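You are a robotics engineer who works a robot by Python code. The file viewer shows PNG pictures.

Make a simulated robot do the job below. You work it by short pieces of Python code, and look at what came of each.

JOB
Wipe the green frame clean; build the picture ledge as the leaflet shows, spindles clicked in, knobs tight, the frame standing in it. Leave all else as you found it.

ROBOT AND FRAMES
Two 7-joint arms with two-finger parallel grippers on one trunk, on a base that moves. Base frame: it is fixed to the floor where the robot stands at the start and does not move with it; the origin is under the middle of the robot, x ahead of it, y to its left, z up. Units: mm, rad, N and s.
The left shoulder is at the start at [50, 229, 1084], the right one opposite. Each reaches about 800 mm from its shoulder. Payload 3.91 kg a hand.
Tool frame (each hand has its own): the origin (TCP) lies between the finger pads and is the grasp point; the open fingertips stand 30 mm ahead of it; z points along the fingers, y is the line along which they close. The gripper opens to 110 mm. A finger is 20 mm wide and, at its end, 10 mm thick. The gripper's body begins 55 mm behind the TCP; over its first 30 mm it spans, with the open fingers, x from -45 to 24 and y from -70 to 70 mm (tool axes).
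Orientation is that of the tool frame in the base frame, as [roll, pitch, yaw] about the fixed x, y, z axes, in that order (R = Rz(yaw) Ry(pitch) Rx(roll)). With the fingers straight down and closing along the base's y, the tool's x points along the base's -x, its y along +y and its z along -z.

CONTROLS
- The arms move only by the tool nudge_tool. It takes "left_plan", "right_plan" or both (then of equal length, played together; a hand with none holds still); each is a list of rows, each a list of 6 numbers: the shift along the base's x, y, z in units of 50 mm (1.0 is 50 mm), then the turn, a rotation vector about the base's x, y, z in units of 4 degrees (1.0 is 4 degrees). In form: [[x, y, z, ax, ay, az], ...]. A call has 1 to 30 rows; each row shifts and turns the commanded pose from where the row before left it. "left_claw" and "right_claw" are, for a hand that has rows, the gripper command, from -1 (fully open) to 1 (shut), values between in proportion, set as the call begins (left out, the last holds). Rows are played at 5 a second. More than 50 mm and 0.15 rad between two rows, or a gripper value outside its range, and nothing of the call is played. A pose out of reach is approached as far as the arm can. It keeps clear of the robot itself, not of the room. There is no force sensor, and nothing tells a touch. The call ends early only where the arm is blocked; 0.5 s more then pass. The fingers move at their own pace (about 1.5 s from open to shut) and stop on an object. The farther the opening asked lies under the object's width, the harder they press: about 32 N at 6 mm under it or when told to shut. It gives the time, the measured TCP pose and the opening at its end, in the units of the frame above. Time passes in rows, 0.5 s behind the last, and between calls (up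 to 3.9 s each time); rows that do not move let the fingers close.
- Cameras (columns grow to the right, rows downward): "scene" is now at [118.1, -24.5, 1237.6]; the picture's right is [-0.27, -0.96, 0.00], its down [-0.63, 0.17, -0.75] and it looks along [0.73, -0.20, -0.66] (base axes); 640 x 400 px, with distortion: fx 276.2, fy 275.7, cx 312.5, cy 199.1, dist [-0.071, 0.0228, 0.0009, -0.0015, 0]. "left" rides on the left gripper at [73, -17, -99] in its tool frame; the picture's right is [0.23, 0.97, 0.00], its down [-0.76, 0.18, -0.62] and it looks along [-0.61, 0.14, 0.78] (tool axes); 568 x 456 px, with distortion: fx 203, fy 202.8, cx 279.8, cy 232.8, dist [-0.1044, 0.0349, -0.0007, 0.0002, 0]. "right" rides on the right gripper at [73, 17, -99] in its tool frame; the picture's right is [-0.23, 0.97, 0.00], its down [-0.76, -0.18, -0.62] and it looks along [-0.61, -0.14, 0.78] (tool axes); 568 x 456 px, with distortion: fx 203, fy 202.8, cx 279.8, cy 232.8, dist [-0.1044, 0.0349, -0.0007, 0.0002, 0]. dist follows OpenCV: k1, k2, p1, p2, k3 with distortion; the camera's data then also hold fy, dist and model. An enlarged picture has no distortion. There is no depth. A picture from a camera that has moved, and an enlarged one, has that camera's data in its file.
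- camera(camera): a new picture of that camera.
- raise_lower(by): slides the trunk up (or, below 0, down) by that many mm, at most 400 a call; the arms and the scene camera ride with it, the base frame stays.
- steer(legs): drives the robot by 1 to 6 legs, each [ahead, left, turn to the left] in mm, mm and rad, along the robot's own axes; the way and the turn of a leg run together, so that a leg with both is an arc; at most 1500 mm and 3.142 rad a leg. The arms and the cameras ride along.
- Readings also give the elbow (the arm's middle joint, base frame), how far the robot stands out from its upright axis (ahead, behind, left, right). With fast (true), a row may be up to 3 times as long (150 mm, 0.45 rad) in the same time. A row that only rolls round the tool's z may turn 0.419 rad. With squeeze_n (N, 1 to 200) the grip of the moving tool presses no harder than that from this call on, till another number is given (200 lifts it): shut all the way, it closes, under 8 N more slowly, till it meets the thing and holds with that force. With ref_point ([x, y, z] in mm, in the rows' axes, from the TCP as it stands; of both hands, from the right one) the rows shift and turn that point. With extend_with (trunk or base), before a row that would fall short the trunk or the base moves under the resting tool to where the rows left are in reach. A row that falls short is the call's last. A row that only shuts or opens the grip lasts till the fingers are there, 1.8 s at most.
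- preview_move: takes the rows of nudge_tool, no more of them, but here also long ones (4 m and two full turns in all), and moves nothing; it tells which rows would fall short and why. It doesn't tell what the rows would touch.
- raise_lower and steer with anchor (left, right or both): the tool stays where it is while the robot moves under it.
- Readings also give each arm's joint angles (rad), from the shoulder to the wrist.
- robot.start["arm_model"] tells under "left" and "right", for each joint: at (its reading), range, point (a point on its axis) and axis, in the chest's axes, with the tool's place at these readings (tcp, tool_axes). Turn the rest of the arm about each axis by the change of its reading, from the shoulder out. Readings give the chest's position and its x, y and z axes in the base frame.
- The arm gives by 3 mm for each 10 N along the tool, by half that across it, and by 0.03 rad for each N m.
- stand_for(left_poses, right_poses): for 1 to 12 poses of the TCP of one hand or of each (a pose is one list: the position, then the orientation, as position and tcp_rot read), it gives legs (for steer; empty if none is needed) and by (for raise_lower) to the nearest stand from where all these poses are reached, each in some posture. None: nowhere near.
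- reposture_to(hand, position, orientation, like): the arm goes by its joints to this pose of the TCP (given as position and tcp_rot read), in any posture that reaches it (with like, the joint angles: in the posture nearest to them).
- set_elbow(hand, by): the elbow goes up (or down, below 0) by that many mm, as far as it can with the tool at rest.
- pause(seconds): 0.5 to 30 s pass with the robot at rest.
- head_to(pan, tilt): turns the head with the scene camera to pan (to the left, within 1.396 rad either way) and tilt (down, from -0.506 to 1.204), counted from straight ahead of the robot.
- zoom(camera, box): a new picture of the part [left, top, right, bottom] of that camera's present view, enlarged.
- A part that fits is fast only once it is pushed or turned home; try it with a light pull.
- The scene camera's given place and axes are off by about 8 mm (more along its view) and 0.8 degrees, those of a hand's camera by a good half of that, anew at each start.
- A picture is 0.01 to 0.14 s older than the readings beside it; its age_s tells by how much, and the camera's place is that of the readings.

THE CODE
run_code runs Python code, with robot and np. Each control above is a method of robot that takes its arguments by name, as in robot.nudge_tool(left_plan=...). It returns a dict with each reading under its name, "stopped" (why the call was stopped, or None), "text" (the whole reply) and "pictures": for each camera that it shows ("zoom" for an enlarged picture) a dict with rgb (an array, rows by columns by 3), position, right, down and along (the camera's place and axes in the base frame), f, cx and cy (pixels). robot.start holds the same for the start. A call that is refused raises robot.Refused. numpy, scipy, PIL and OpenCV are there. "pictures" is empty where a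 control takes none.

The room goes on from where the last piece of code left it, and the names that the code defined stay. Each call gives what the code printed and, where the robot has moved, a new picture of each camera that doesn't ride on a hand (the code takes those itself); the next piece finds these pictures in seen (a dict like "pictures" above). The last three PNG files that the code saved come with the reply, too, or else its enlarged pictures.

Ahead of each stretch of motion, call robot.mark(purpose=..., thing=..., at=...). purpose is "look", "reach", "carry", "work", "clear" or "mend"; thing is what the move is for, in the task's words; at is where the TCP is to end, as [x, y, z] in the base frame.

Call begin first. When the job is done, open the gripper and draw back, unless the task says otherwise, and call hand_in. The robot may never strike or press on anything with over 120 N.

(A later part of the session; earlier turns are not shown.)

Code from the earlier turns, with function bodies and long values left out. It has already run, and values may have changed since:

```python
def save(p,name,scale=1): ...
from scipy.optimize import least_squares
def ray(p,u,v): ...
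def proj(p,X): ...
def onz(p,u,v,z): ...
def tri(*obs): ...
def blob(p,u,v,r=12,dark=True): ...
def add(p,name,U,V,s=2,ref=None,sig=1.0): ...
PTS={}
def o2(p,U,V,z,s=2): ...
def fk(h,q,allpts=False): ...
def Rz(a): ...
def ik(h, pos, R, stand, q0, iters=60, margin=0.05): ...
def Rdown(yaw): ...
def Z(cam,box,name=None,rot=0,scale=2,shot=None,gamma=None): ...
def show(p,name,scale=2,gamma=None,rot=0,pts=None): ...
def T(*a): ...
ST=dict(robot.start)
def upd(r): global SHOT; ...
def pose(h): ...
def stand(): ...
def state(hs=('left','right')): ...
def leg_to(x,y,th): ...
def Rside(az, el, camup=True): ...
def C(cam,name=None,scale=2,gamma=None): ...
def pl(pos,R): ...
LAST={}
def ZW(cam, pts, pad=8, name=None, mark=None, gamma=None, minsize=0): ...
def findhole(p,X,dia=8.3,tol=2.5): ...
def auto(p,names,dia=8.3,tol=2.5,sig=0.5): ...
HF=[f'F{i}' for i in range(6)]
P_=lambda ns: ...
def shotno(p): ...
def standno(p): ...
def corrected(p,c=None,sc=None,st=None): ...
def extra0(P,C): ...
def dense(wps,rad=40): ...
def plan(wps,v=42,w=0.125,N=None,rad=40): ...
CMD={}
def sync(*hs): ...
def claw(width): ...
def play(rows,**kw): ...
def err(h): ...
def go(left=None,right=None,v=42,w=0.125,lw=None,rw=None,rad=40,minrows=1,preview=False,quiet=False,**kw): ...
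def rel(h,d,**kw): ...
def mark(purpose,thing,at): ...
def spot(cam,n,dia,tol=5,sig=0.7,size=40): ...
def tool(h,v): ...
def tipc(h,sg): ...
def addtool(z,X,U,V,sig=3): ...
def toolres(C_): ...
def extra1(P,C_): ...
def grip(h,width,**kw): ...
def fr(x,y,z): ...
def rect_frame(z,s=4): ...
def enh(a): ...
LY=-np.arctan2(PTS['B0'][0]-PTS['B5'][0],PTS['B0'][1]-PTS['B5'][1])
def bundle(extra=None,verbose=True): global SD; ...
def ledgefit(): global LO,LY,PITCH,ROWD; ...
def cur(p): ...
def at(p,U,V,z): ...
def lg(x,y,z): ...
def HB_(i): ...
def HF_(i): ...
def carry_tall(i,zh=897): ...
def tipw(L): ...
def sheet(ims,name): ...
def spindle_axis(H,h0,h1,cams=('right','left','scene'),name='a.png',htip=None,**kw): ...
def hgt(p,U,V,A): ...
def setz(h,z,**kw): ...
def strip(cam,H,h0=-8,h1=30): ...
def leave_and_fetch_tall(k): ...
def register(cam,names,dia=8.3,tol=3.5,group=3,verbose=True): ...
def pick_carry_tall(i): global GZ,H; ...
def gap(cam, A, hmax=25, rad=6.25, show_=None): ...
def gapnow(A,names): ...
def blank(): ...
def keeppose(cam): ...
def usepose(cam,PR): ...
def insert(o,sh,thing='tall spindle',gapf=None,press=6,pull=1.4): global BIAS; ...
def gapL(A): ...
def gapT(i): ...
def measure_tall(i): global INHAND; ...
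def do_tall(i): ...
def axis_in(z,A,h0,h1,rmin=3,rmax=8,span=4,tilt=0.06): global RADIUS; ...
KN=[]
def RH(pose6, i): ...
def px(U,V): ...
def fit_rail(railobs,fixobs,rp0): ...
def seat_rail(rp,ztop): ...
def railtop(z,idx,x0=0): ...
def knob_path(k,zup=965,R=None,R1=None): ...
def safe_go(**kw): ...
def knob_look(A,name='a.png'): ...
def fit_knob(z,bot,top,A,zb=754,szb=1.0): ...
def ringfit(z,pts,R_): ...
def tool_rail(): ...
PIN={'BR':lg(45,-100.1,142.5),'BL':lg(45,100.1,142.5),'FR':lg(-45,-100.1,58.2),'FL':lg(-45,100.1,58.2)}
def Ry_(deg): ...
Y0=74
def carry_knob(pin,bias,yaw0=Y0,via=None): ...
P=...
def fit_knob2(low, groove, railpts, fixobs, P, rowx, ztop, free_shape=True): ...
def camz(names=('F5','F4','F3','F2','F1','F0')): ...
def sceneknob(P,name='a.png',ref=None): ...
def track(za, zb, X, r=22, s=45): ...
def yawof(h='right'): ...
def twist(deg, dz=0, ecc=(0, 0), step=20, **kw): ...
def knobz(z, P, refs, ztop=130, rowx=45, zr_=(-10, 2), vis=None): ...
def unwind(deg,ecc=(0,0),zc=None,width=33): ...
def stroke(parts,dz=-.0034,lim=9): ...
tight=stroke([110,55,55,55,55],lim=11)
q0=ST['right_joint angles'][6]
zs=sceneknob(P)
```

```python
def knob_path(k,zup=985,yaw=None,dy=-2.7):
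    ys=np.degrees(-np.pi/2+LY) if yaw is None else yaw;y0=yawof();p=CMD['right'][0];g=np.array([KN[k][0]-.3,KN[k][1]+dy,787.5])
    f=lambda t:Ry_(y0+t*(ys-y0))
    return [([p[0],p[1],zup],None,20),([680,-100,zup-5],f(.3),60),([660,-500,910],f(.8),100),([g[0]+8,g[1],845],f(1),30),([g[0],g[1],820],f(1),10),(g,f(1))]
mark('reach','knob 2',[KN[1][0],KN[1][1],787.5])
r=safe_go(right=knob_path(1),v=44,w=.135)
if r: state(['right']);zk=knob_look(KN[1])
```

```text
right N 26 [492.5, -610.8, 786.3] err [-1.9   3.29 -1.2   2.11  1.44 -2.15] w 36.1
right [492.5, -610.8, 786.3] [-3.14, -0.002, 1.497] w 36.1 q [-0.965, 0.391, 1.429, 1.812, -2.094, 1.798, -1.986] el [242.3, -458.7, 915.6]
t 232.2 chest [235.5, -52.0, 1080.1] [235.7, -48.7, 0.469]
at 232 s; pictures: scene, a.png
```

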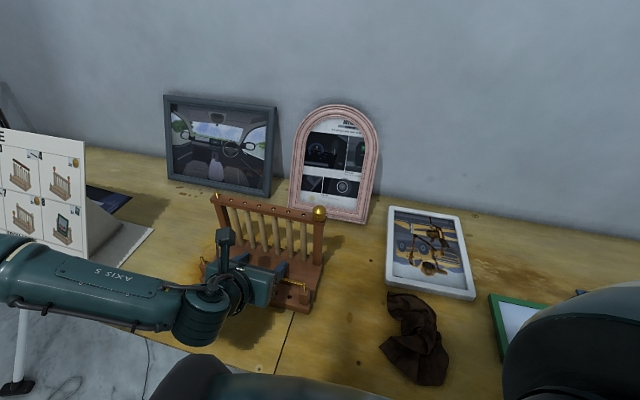

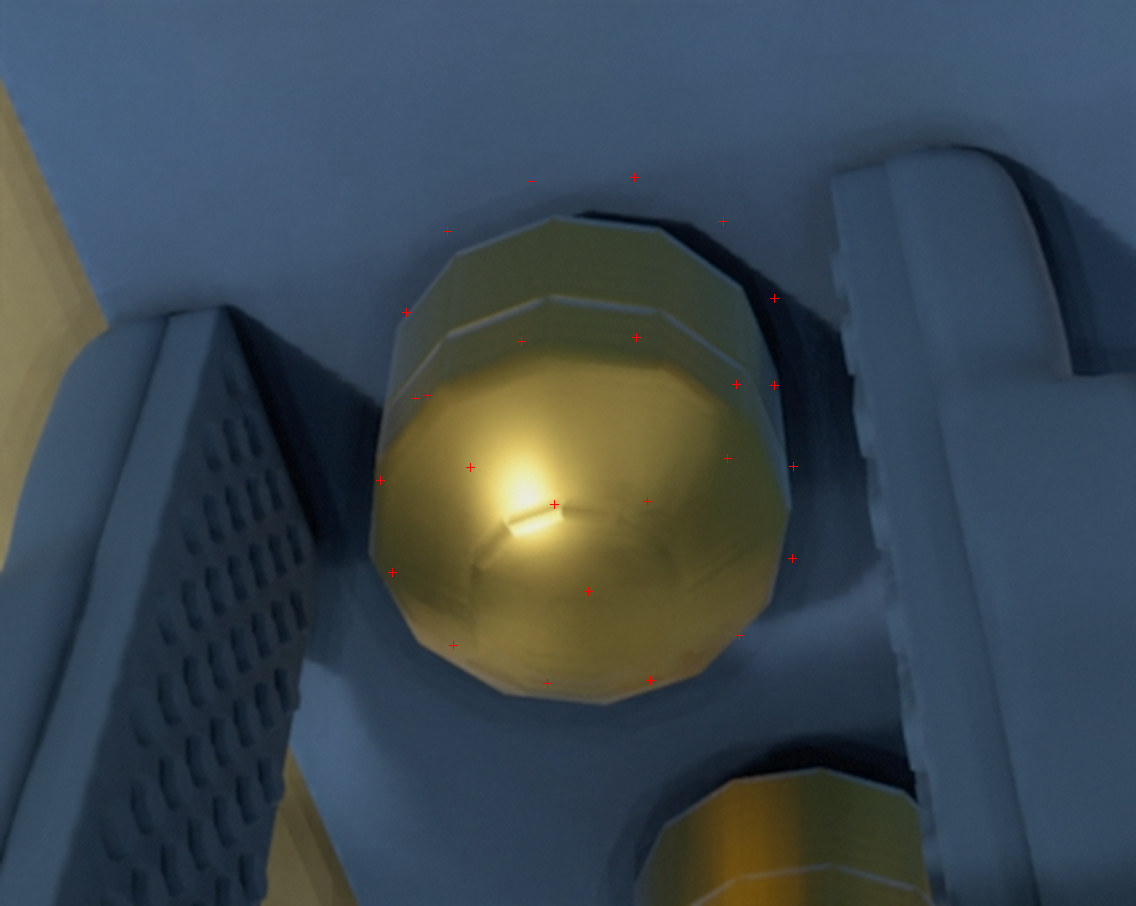

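```python
def ringfit(z,pts,R_=12.0):
    q=cur(z);p,R=pose('right')
    def res(x):
        th=x[3]+np.arange(12)*np.pi/6;m=proj(q,p+np.c_[x[0]+R_*np.cos(th),x[1]+R_*np.sin(th),0*th+x[2]]@R.T)
        return np.concatenate([(m-px(U,V))[np.linalg.norm(m-px(U,V),axis=1).argmin()] for U,V in pts]+[[(x[2]-27.8)/1.0]])
    b=min((least_squares(res,[0,0,28,a]) for a in np.radians([0,10,20])),key=lambda s:s.cost)
    print('knob in tool',b.x[:3],'vertex angle %.1f'%(np.degrees(b.x[3])%30),'cost %.1f'%b.cost);return b.x
xk=ringfit(zk,[(398,328),(455,253),(556,215),(660,228),(741,286),(777,372)])
```

```text
knob in tool [-1.01  1.61 28.3 ] vertex angle 5.7 cost 1.5
at 232 s; pictures: none, as the robot has not moved
```

```python
def close_on_knob(xk):
    p,R=CMD['right'];a=(np.degrees(xk[3])%30)-15
    go(right=[(p+R@np.array([xk[0],xk[1],0]),R@Rz(np.radians(a)))],v=3,w=.1,rw=27);grip('right',0)
close_on_knob(xk)
def carry_knob(pin,bias,yaw0=Y0):
    p=CMD['right'][0];P=PIN[pin];zh=P[2]+30.5+8;a=P[:2]+bias;ys=yawof()
    mark('carry','knob',[a[0],a[1],zh]);f=lambda t:Ry_(ys+t*(yaw0-ys))
    if pin[0]=='B': wp=[([p[0]+3,p[1],850],None,30),([670,-500,900],f(.15),100),([690,-100,990],f(.7),60),([a[0],a[1],985],f(1),18),([a[0],a[1],zh],f(1))]
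    else: wp=[([p[0]+3,p[1],850],None,30),([670,-500,880],f(.15),100),([640,-200,900],f(.6),60),([575,-60,915],f(.9),40),([a[0]-8,a[1],915],f(1),18),([a[0],a[1],zh+14],f(1),6),([a[0],a[1],zh],f(1))]
    return safe_go(right=wp,v=44,w=.135)
r=carry_knob('BL',np.array([0.2,-1.6]),yaw0=62)
if r:
    state(['right']);P=PIN['BL']
```

```text
right N 4 [495.7, -612.9, 785.5] err [-0.23  2.31 -2.    3.02 -0.14 -2.17] w 26.9
right w 23.2 err [-0.53  2.21 -1.8   1.05 -0.5  -0.16]
right hand would fall short: row 22, 23, 24, 25, 26 (row 22: joint 1, 2 at its end (1 is at the shoulder); short by 39.0 mm and 0.087 rad; another posture of the arm reaches the last pose; with extend_with the robot looks for a place from which the rows are in reach)
at 234 s; pictures: scene
```

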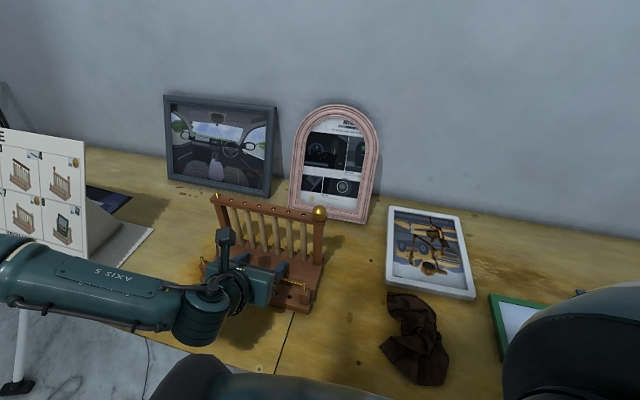

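```python
def world(h,q):
    st=stand();t,Rt,Pj,A=fk(h,q,True);Rb=Rz(st[2]);o=np.array([st[0],st[1],st[3]]);return Rb@t+o,Rb@Rt,Pj@Rb.T+o
qn=np.array(ST['right_joint angles']);print(qn)
for start in ([560,-600,880],[620,-560,900]):
  qs=ik('right',start,CMD['right'][1],stand(),qn)[0]
  for goal,yaw in (([690,-350,960],-60),([690,-150,985],0),([690,-60,990],20),([680,-540,960],-80)):
    qg,ep,er,_=ik('right',goal,Ry_(yaw),stand(),[1.5,1.2,-1.4,1.8,-1.6,1.7,-1])
    print(start,goal,qs,qg,round(ep,1))
    for t in (.2,.4,.6,.8):
        p,R,Pj=world('right',qs+t*(qg-qs));print('    ',p.round(0),'tilt %.0f'%np.degrees(np.arccos(-R[2,2])),'elbow',Pj[3].round(0))
```

```text
[-0.98  0.4   1.42  1.8  -2.08  1.78 -2.14]
[560, -600, 880] [690, -350, 960] [-1.05  0.65  1.56  1.82 -1.92  1.96 -1.93] [ 1.55  1.85 -1.31  2.11 -1.44  1.78 -1.35] 0.0
     [ 706. -419.  853.] tilt 14 elbow [ 424. -495.  918.]
     [ 759. -288.  909.] tilt 14 elbow [ 527. -479.  955.]
     [ 759. -253.  960.] tilt 7 elbow [ 564. -482. 1033.]
     [ 737. -296.  981.] tilt 7 elbow [ 532. -506. 1092.]
[560, -600, 880] [690, -150, 985] [-1.05  0.65  1.56  1.82 -1.92  1.96 -1.93] [ 1.62  1.22 -1.29  2.13 -1.38  1.84 -1.74] 0.0
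     [ 683. -412.  825.] tilt 20 elbow [ 402. -479.  890.]
     [ 736. -241.  872.] tilt 27 elbow [ 514. -441.  889.]
     [ 728. -143.  934.] tilt 22 elbow [ 596. -415.  944.]
     [ 706. -121.  969.] tilt 11 elbow [ 632. -412. 1024.]
[560, -600, 880] [690, -60, 990] [-1.05  0.65  1.56  1.82 -1.92  1.96 -1.93] [ 1.63  0.91 -1.31  1.99 -1.41  1.84 -1.91] 0.0
     [ 671. -414.  804.] tilt 23 elbow [ 390. -469.  878.]
     [ 731. -224.  843.] tilt 34 elbow [ 503. -418.  860.]
     [724. -95. 916.] tilt 31 elbow [ 601. -372.  907.]
     [697. -45. 964.] tilt 17 elbow [ 661. -346.  996.]
[560, -600, 880] [680, -540, 960] [-1.05  0.65  1.56  1.82 -1.92  1.96 -1.93] [ 1.51  2.1  -1.33  1.7  -1.52  1.76 -1.66] 0.0
     [ 716. -439.  854.] tilt 12 elbow [ 433. -501.  929.]
     [ 787. -339.  912.] tilt 8 elbow [ 531. -489.  984.]
     [ 804. -349.  978.] tilt 7 elbow [ 547. -498. 1073.]
     [ 769. -445. 1012.] tilt 11 elbow [ 483. -524. 1125.]
[620, -560, 900] [690, -350, 960] [-1.05  0.82  1.5   1.83 -1.84  1.96 -1.72] [ 1.55  1.85 -1.31  2.11 -1.44  1.78 -1.35] 0.0
     [ 720. -400.  881.] tilt 11 elbow [ 451. -507.  949.]
     [ 756. -292.  923.] tilt 9 elbow [ 533. -489.  985.]
     [ 754. -268.  964.] tilt 5 elbow [ 557. -490. 1051.]
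     [ 732. -306.  981.] tilt 7 elbow [ 523. -510. 1098.]
[620, -560, 900] [690, -150, 985] [-1.05  0.82  1.5   1.83 -1.84  1.96 -1.72] [ 1.62  1.22 -1.29  2.13 -1.38  1.84 -1.74] 0.0
     [ 699. -397.  853.] tilt 17 elbow [ 428. -495.  919.]
     [ 734. -249.  885.] tilt 23 elbow [ 521. -458.  915.]
     [ 725. -159.  933.] tilt 19 elbow [ 592. -429.  959.]
     [ 705. -132.  967.] tilt 10 elbow [ 626. -420. 1028.]
[620, -560, 900] [690, -60, 990] [-1.05  0.82  1.5   1.83 -1.84  1.96 -1.72] [ 1.63  0.91 -1.31  1.99 -1.41  1.84 -1.91] 0.0
     [ 690. -401.  833.] tilt 20 elbow [ 416. -488.  905.]
     [ 730. -234.  856.] tilt 30 elbow [ 512. -437.  884.]
     [ 723. -112.  914.] tilt 28 elbow [ 600. -388.  920.]
     [698. -56. 961.] tilt 17 elbow [ 657. -356.  999.]
[620, -560, 900] [680, -540, 960] [-1.05  0.82  1.5   1.83 -1.84  1.96 -1.72] [ 1.51  2.1  -1.33  1.7  -1.52  1.76 -1.66] 0.0
     [ 733. -419.  883.] tilt 9 elbow [ 459. -510.  961.]
     [ 786. -342.  931.] tilt 4 elbow [ 536. -496. 1014.]
     [ 797. -363.  987.] tilt 8 elbow [ 538. -503. 1091.]
     [ 761. -455. 1015.] tilt 11 elbow [ 474. -526. 1131.]
at 234 s; pictures: none, as the robot has not moved
```

```python
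p=CMD['right'][0];mark('carry','knob',[PIN['BL'][0],PIN['BL'][1],948])
r=safe_go(right=[([p[0]+3,p[1],850],None,30),([590,-510,910],None)],v=44)
qs=np.array(ST['right_joint angles']);goal=[690,-150,985];Rg=Ry_(0)
qg=ik('right',goal,Rg,stand(),[1.5,1.2,-1.4,1.8,-1.6,1.7,-1])[0];print(qs,qg)
path=[world('right',qs+t*(qg-qs)) for t in np.linspace(0,1,11)]
for p_,R_,Pj in path: print(p_.round(0),'tilt %.0f'%np.degrees(np.arccos(-R_[2,2])),'elbow',Pj[3].round(0))
if min(p_[2] for p_,_,_ in path)>845 and max(p_[0] for p_,_,_ in path)<780:
    r=upd(robot.reposture_to(hand='right',position=goal,orientation=pl(goal,Rg)[3:],like=qg.tolist()))
    CMD['right']=(np.array(goal,float),Rg);state(['right']);print(err('right'))
```

```text
right N 7 [589.3, -508.4, 908.8] err [-0.7   1.6  -1.2   3.04 -0.32 -3.17] w 23.2
[-1.06  0.74  1.53  2.08 -1.76  2.01 -1.55] [ 1.62  1.22 -1.29  2.13 -1.38  1.84 -1.73]
[ 590. -508.  909.] tilt 0 elbow [ 317. -518.  974.]
[ 631. -435.  874.] tilt 11 elbow [ 362. -506.  931.]
[ 665. -357.  866.] tilt 19 elbow [ 414. -489.  904.]
[ 688. -283.  876.] tilt 24 elbow [ 467. -469.  895.]
[ 698. -222.  896.] tilt 25 elbow [ 517. -450.  901.]
[ 699. -174.  918.] tilt 24 elbow [ 560. -434.  921.]
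[ 695. -143.  939.] tilt 20 elbow [ 594. -423.  951.]
[ 691. -127.  955.] tilt 15 elbow [ 617. -417.  987.]
[ 689. -125.  967.] tilt 9 elbow [ 629. -416. 1025.]
[ 689. -133.  977.] tilt 4 elbow [ 631. -421. 1061.]
code91:7: RuntimeWarning: invalid value encountered in arccos
  for p_,R_,Pj in path: print(p_.round(0),'tilt %.0f'%np.degrees(np.arccos(-R_[2,2])),'elbow',Pj[3].round(0))
[ 690. -150.  985.] tilt nan elbow [ 624. -431. 1092.]
right [689.7, -150.0, 985.7] [-3.14, 0.004, 3.139] w 23.2 q [1.614, 1.222, -1.295, 2.129, -1.391, 1.829, -1.737] el [624.8, -430.6, 1094.2]
t 241.3 chest [234.5, -52.3, 1083.9] [235.7, -48.7, 0.469]
[-0.3  0.   0.7 -1.6 -4.  -2.6]
at 241 s; pictures: scene
```

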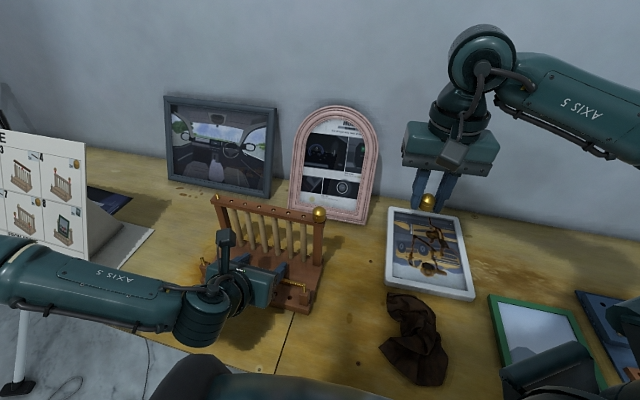

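```python
P=PIN['BL'];a=P[:2]+[0,-.8];zh=P[2]+30.8+8
r=safe_go(right=[([a[0],a[1],985],Ry_(70),22),([a[0],a[1],zh],Ry_(70))],v=44,w=.135);state(['right'])
ob=register('right',HF);obs_=register('scene',['F5'])
mk=[lg(45+a_,111.8,h) for a_ in (-9.8,9.8) for h in (130,120)]+[lg(45,(3.5-i)*PITCH,130) for i in (1,2,3)]
zr=ZW('right',[P+[dx,dy,h] for dx in(-17,17) for dy in (-17,17) for h in (-15,30)]+[lg(45,60,130)],2,'a.png',mk,gamma=.55)
zs=ZW('scene',[P+[dx,dy,h] for dx in(-15,15) for dy in (-15,15) for h in (-25,25)]+[lg(45,40,130)],2,'b.png',mk,gamma=.6)
```

```text
right N 12 [696.7, 218.6, 949.3] err [-0.7   0.79  0.38 -1.68  1.24 -1.14] w 23.2
right [696.7, 218.6, 949.3] [3.141, -0.002, -1.921] w 23.2 q [1.644, -0.002, -1.482, 1.002, -1.557, 1.686, -2.885] el [649.8, -76.8, 1108.0]
t 244.1 chest [235.2, -53.1, 1079.7] [235.7, -48.7, 0.469]
right reg ['F0', 'F2'] max res mm 0.07 [-0.1 -0.2 -0.7  0.7 -2.6  2.9]
scene reg ['F5'] max res mm 0.00 [ 0.5 -0.5  0.2  0.5  0.5 -0.1]
at 244 s; pictures: scene, a.png, b.png
```

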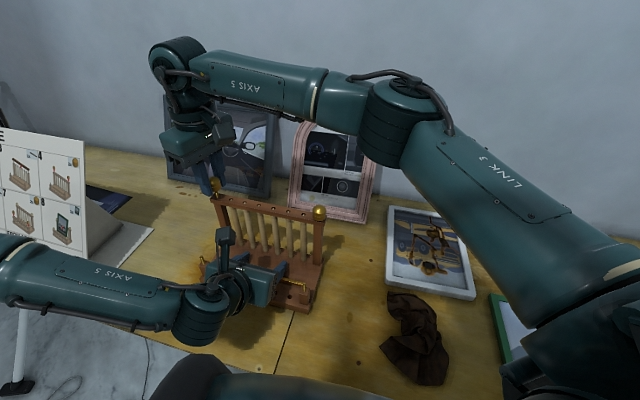

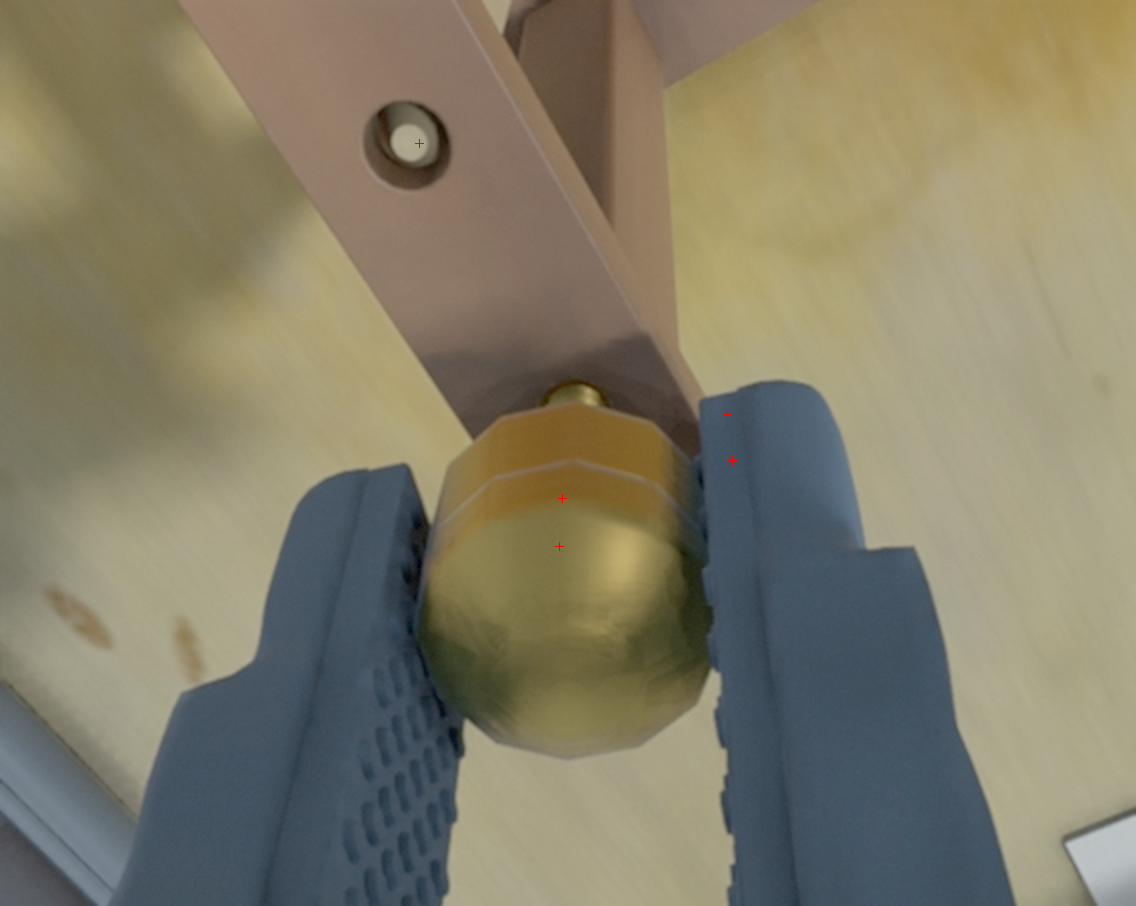

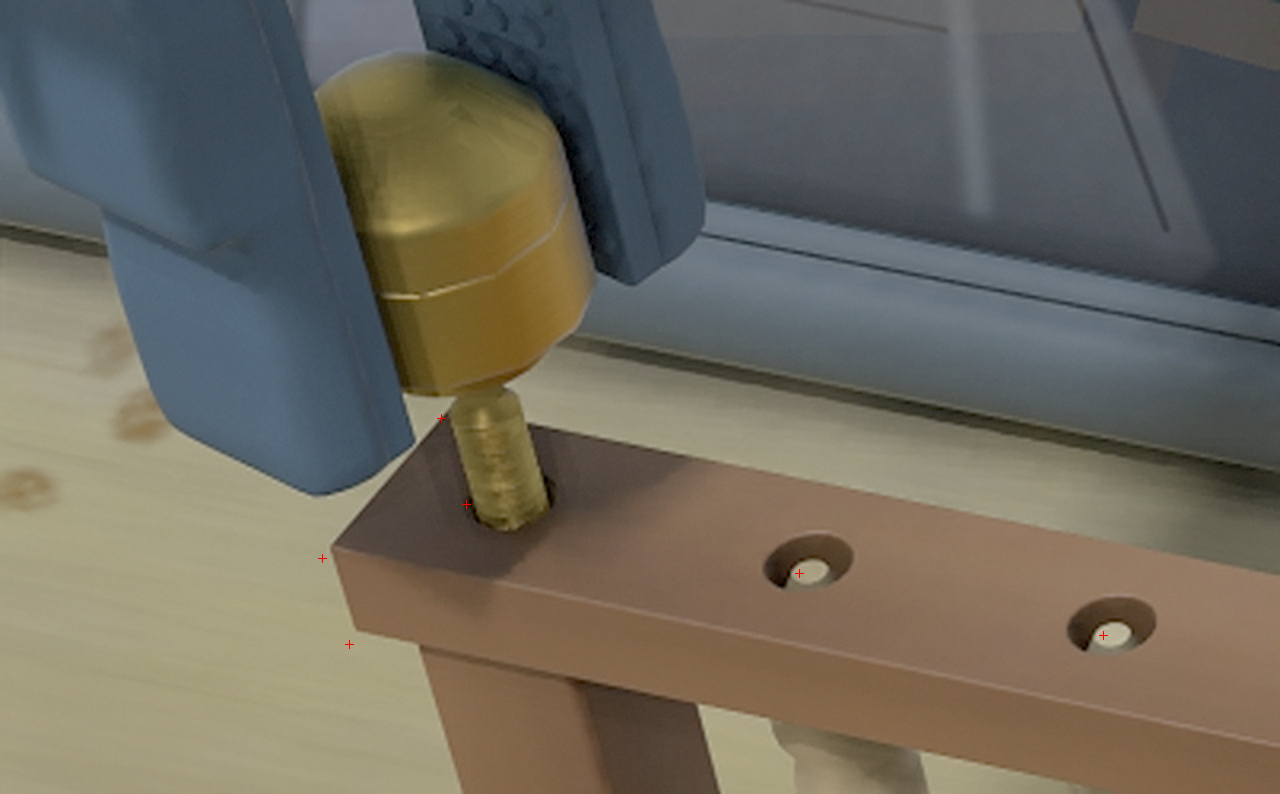

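```python
fo=[(z,PTS[n],uv,.1) for z,n,uv in ob+obs_]+[(zs,P,px(482,403),.25),(zr,lg(45,2.5*PITCH,128.5),px(409,143),.25),(zs,lg(45,2.5*PITCH,128.5),px(809,572),.25)]
low=[(zr,*p) for p in [(451,465),(503,416),(579,402),(653,421)]]+[(zs,*p) for p in [(444,394),(522,373),(581,328)]]
gr=[(zr,*p) for p in [(494,477),(574,460),(654,481)]]+[(zs,*p) for p in [(418,297),(496,276),(553,231)]]
rl=[(zr,('h',1),407,145),(zr,('h',0),575,414),(zs,('c',-1,1),331,548),(zs,('h',0),511,501),(zs,('h',1),809,561),(zs,('h',2),1112,624)]
v=fit_knob2(low,gr,rl,fo,P,45,130)
def knob_in_tool(v):
    cp,cR=keeppose('right');kc=cR.T@(P+v[:3]-cp)
    q=cur(LAST['right']);p,R=pose('right');return R.T@(q['position']+np.c_[q['right'],q['down'],q['along']]@kc-p)
print(knob_in_tool(v),CMD['right'][0]-P)
```

```text
knob off [-0.19  0.22 10.17] sd [0.35 0.31 0.59] R 12.17 groove 10.21 ang 25.0 rail w,l 9.890756971833783 111.77813538552581 rail off [ 0.19 -0.25  0.49] cost 25.6
[-1.13 -0.84 28.66] [ 0.  -0.8 38.8]
at 244 s; pictures: none, as the robot has not moved
```

```python
mark('work','knob (screw it tight)',[P[0],P[1],932])
p0=CMD['right'][0]+[-v[0],-v[1],0]
go(right=[(p0+[0,0,-1.5],None,1),(p0+[0,0,-16],None)],v=4)
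refL=[lg(45,40,130)]
zs=sceneknob(P,None,refL);h0=knobz(zs,P,[1,2],zr_=(-10,8),vis='b.png');print('contact',h0)
if h0[0]<-3.5:
    ECC=(-.7,-.3);twist(-330,-1.0,ECC);unwind(330,ECC,zc=CMD['right'][0][2]+1.5)
    zs=sceneknob(P,None,refL);print(knobz(zs,P,[1,2],vis='a.png'))
```

```text
right N 7 [698.2, 219.2, 935.2] err [ 0.61  1.62  2.28  0.74 -0.9  -2.14] w 23.2
contact (-4.3, 26, 5.5)
twist -330 yaw 100 cmdz 931.9 err [-0.73  1.    1.48  3.31  4.24  4.27] w 23.2 q7 2.869 left [-0.85 -7.03 -2.84]
right w 32.9 err [ 0.07  1.3  -1.22  1.34  3.89  3.27]
unwound yaw 70 q7 -2.892
(-5.1, 27, 6.4)
at 254 s; pictures: scene, b.png, a.png
```

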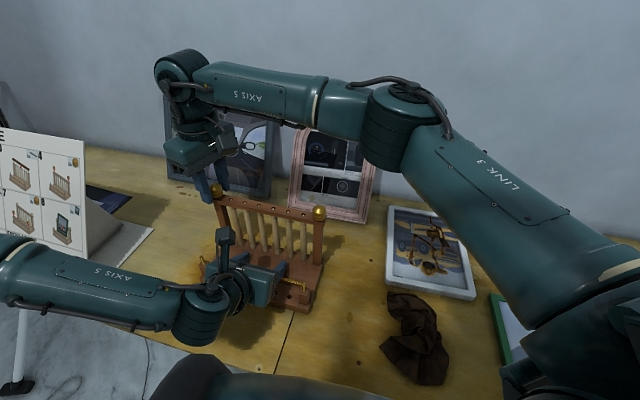

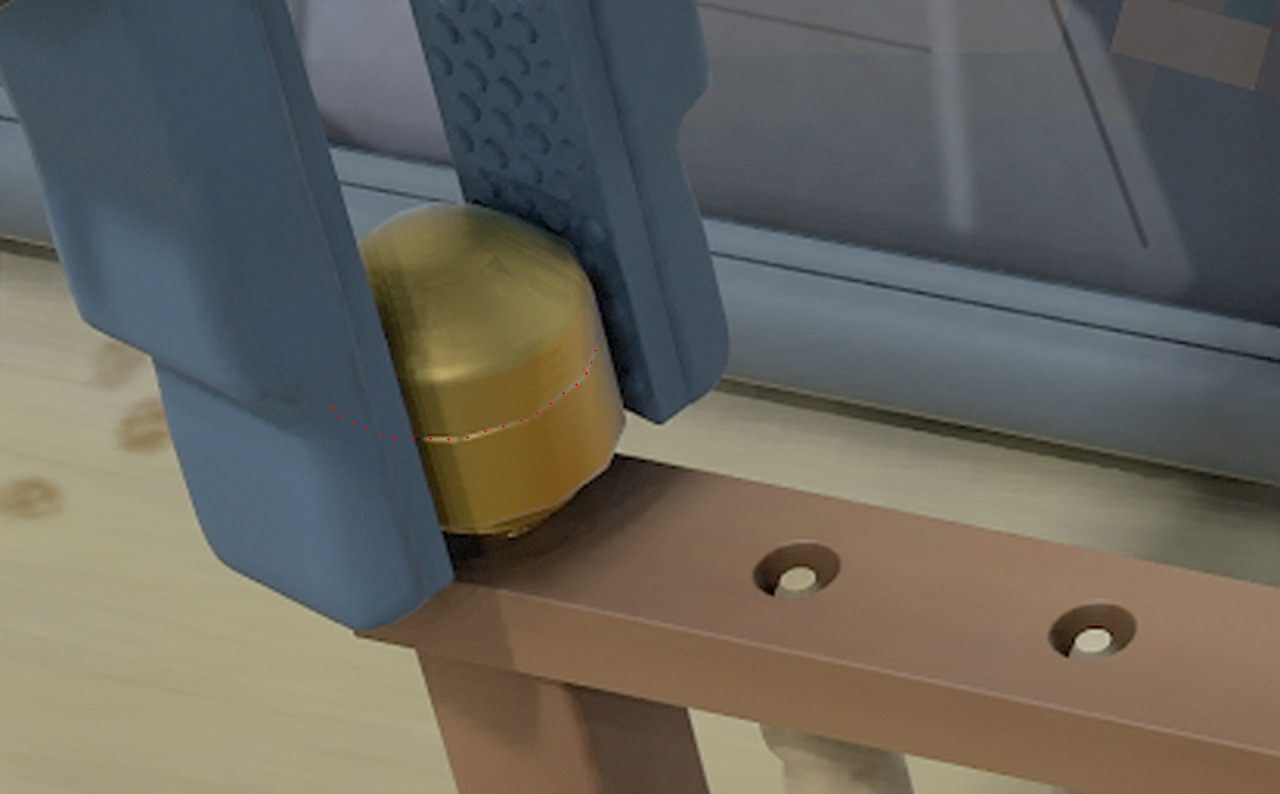

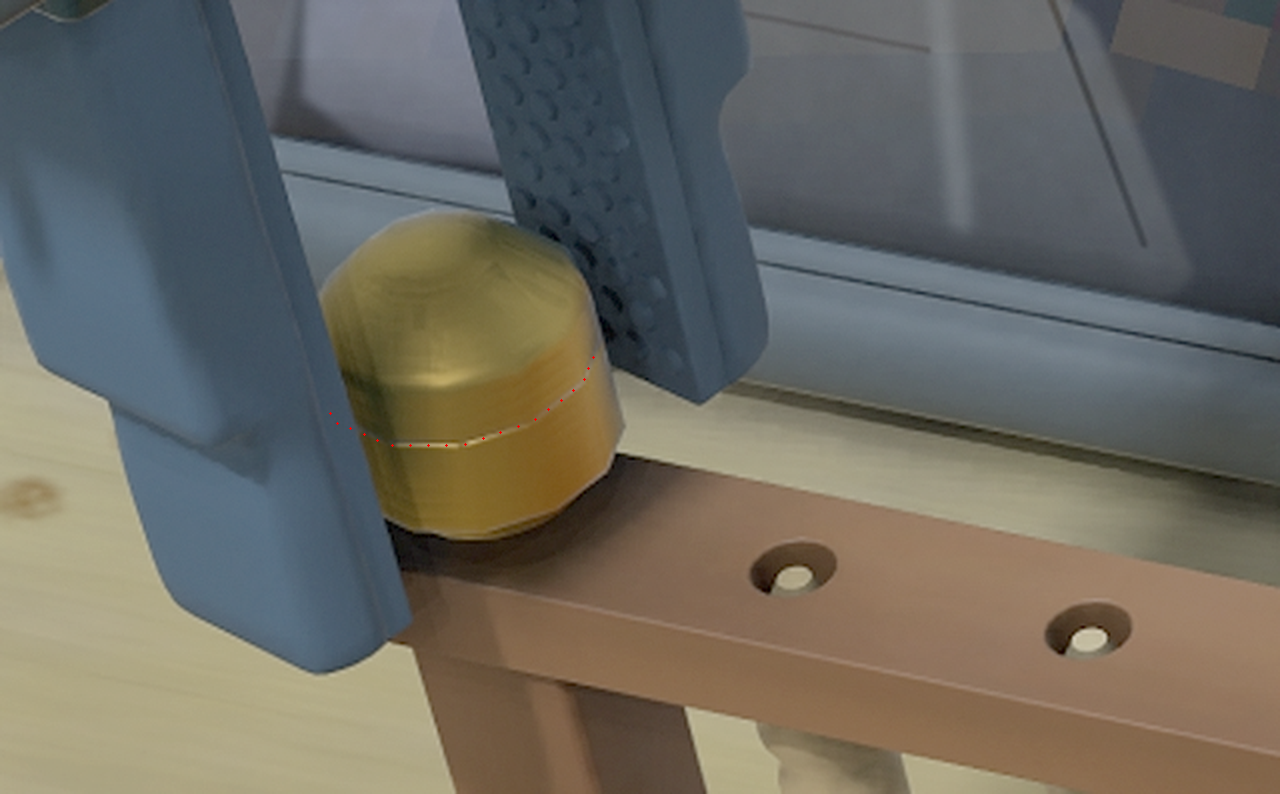

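```python
def strokes(n,P,refs,ref,ztop=130,rowx=45,deg=330):
    hs=[]
    for k in range(n):
        grip('right',0);z0=CMD['right'][0][2]
        twist(-deg,-1.2);unwind(deg,zc=z0-.8)
        zs=sceneknob(P,None,ref);h=knobz(zs,P,refs,ztop,rowx,zr_=(-11,0),vis='a.png');print('  knob',h);hs.append(h)
    return hs
strokes(3,P,[1,2],refL);
```

```text
right w 22.8 err [ 0.19  1.56 -0.62  3.71  1.41 -1.13]
twist -330 yaw 100 cmdz 932.2 err [-1.01  1.06 -0.12 -0.88 -0.76  2.26] w 22.8 q7 2.876 left [-0.84 -7.03 -0.84]
right w 32.6 err [-0.01  2.26 -3.02 -0.1   0.58 -3.74]
unwound yaw 70 q7 -2.889
  knob (-6.05, 26, 6.4)
right w 22.6 err [-0.01  1.16 -0.12  2.08 -0.13 -0.14]
twist -330 yaw 100 cmdz 931.4 err [-0.41  0.46 -0.92 -3.41  2.03  2.26] w 22.4 q7 2.873 left [-0.84 -7.03 -0.84]
right w 33.7 err [-0.21  1.56 -1.62 -3.06  0.06  0.26]
unwound yaw 70 q7 -2.882
  knob (-8.45, 25, 0.7)
right w 0.0 err [-4.31  1.46 -1.42 -0.26  8.16  9.85]
twist -330 yaw 100 cmdz 930.6 err [-2.91  1.96 -3.02  0.6   7.83 13.27] w 0.0 q7 2.868 left [  7.78 -13.74  -4.53]
right w 31.6 err [-5.71  2.76 -1.12  6.41  3.82 16.27]
unwound yaw 70 q7 -2.883
  knob (-8.45, 29, 0.7)
at 280 s; pictures: scene, a.png
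```

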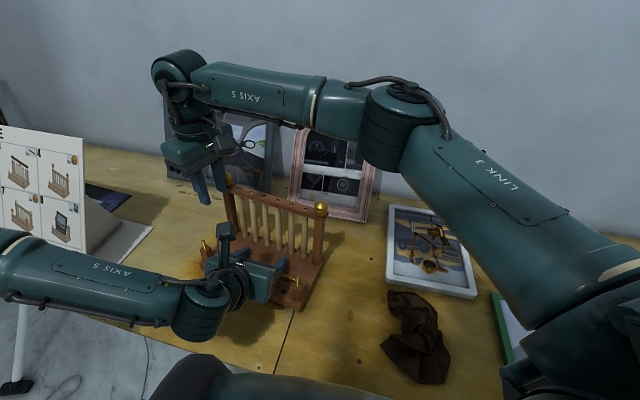

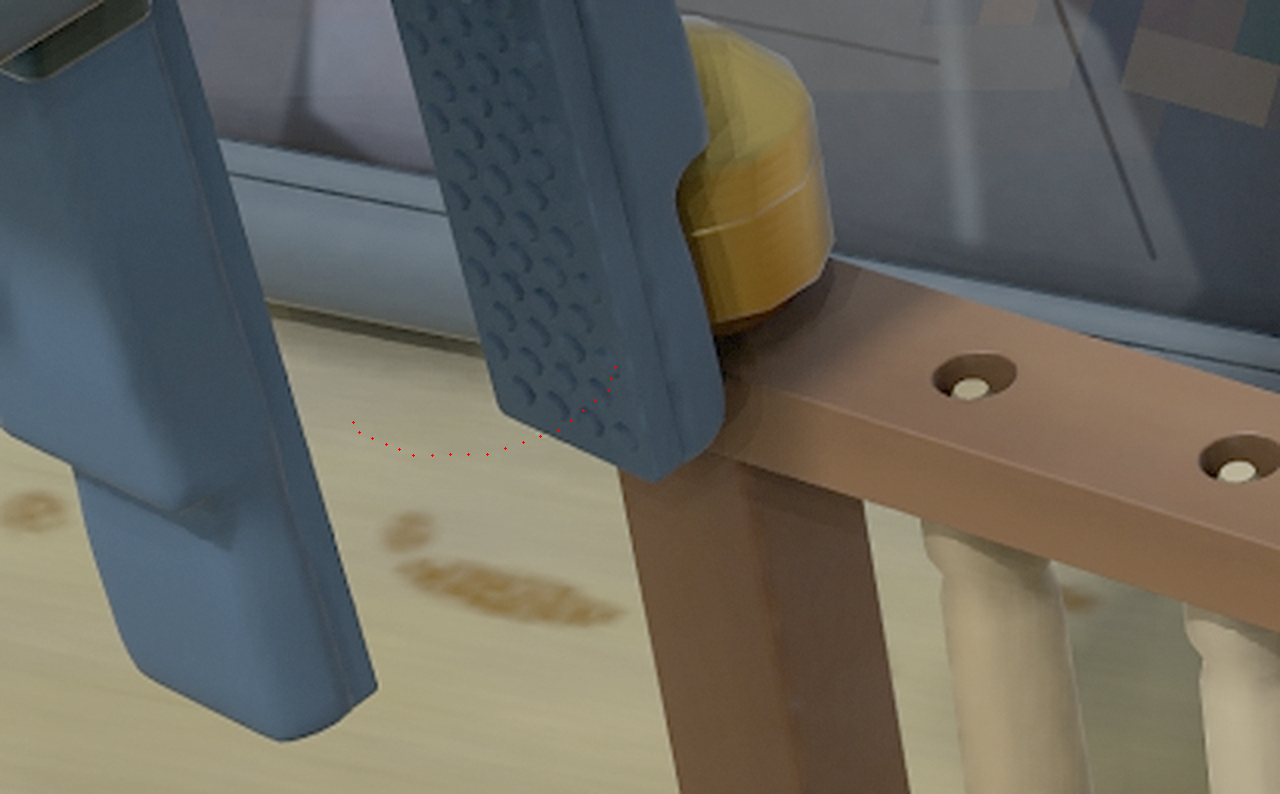

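```python
state();print(err('left'),err('right'),CMD['right'][0])
ZW('scene',[lg(a,b,c) for a in(-60,70) for b in (-120,130) for c in (-20,170)],4,'a.png',np.r_[P_(HF),[PIN[k] for k in PIN]],gamma=.7)
C('left','b.png',gamma=.7);C('right','c.png',gamma=.7);
```

```text
left [636.6, 122.7, 800.2] [-3.102, -0.985, -0.115] w 70.2 q [1.529, 0.328, -2.14, 2.053, 0.11, -1.084, -1.307] el [403.0, 384.2, 1048.4]
right [692.5, 220.6, 928.7] [3.132, -0.003, -1.913] w 31.5 q [1.627, -0.002, -1.51, 1.012, -1.546, 1.651, -2.883] el [651.0, -75.0, 1094.7]
t 279.9 chest [233.1, -51.5, 1075.3] [235.8, -48.5, 0.469]
[  4.06  -0.2   10.18  19.87 -27.03 -10.64] [-5.61  2.46 -2.32  0.43 10.04  6.85] [698.11 218.14 931.02]
at 280 s; pictures: a.png, b.png, c.png
```

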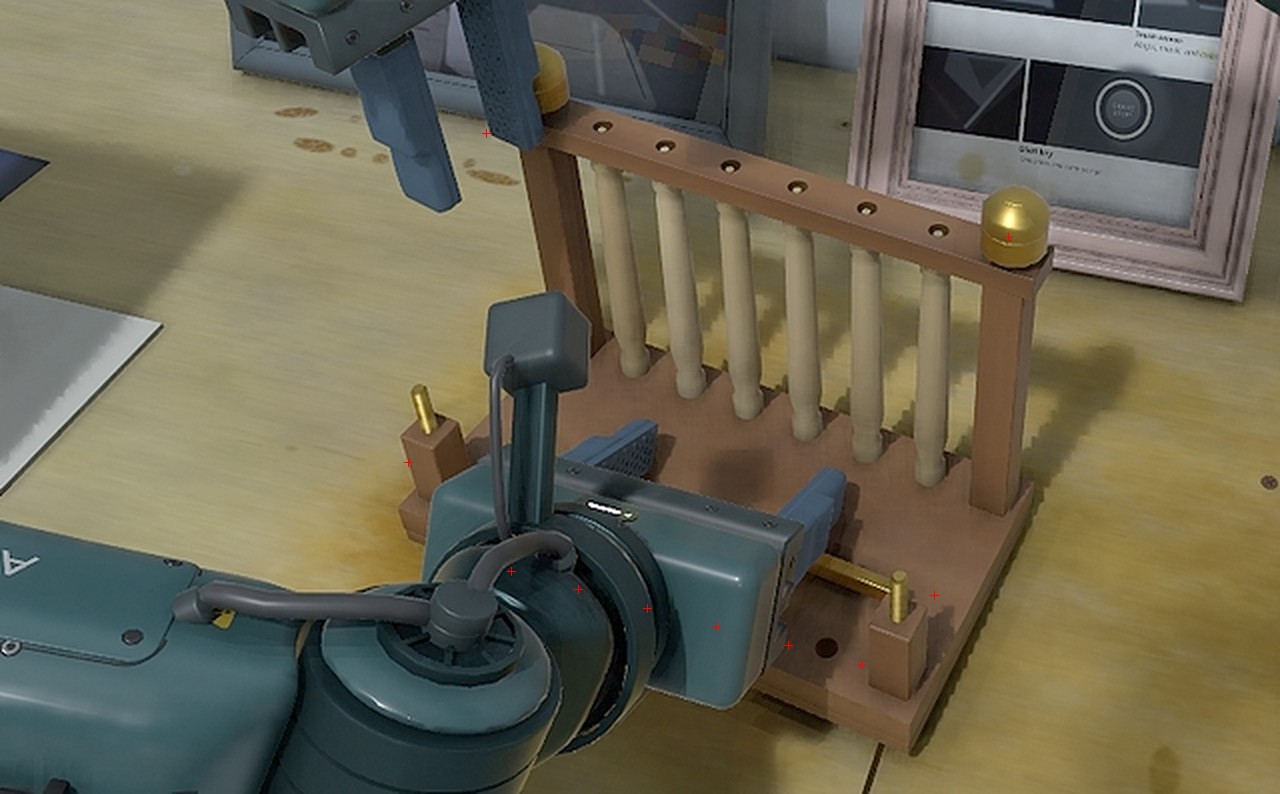

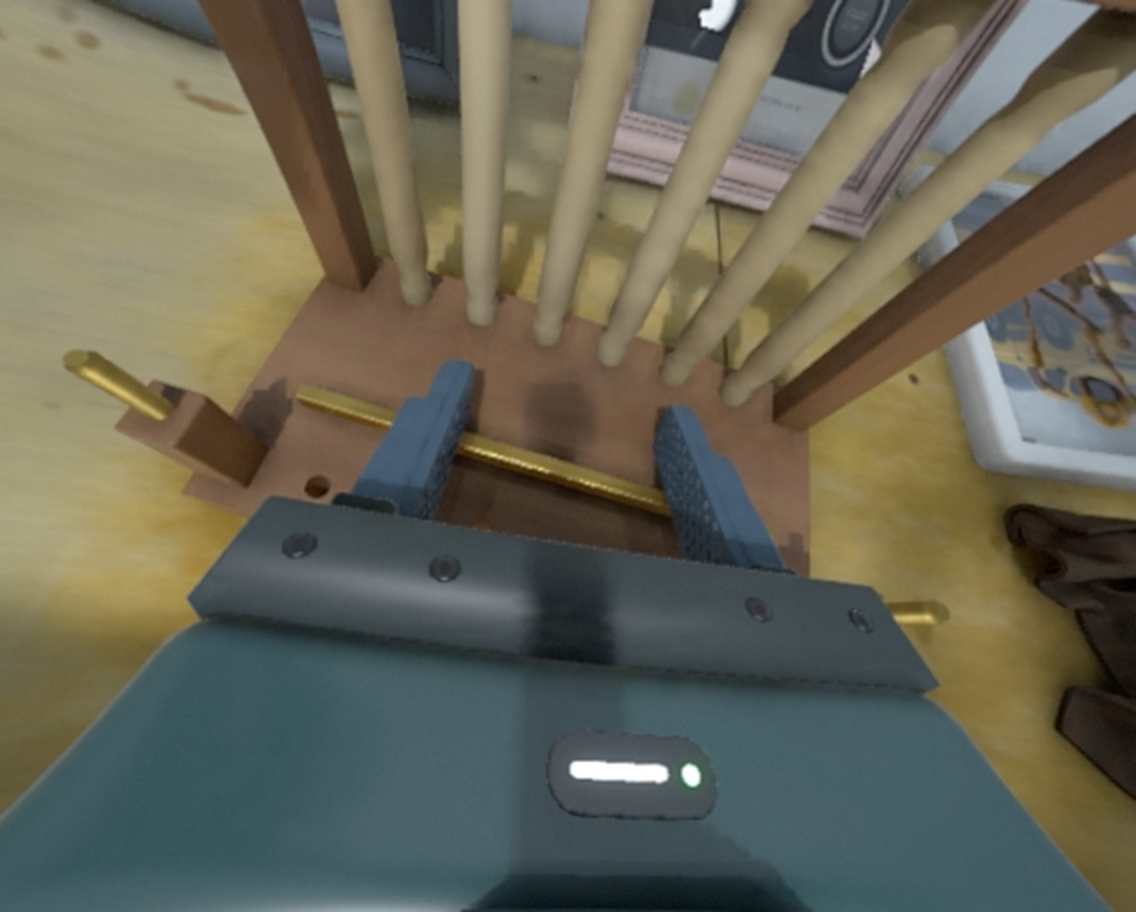

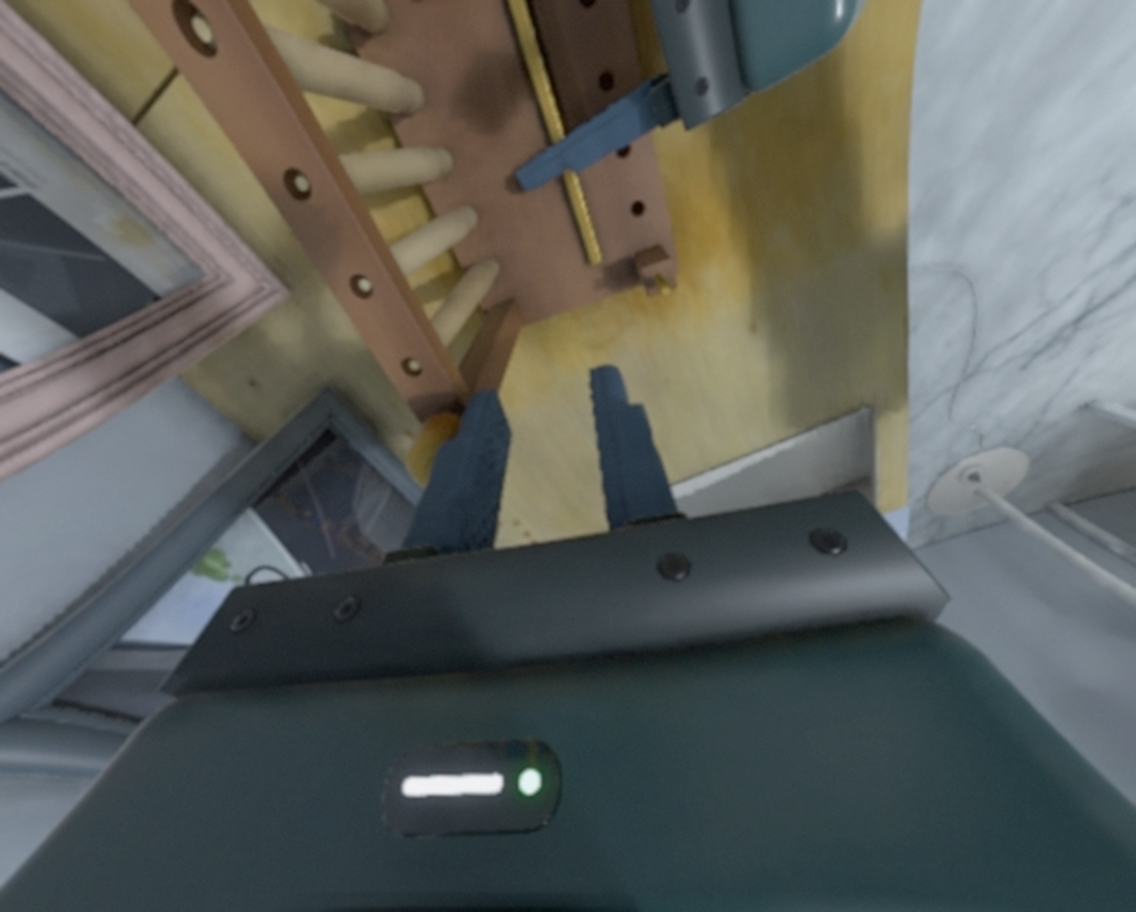

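```python
import inspect
print(state())
print({k:(np.round(v[0],1), np.round(yawof(v[1]),1)) for k,v in CMD.items()})
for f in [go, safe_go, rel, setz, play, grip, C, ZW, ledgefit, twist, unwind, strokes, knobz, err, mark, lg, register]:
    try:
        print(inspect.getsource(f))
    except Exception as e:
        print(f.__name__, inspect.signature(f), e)
```

```text
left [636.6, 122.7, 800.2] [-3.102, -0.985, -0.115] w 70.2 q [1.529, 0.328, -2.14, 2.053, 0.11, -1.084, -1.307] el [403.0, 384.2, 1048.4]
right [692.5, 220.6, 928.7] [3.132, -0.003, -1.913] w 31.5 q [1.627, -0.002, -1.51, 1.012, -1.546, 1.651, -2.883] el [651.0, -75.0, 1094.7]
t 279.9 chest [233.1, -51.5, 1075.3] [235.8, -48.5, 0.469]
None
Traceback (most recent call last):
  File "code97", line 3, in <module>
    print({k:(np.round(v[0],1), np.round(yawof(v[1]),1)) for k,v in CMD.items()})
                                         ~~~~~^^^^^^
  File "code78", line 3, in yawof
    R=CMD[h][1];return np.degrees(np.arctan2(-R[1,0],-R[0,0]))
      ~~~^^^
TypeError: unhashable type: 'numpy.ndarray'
at 280 s; pictures: none, as the robot has not moved
```

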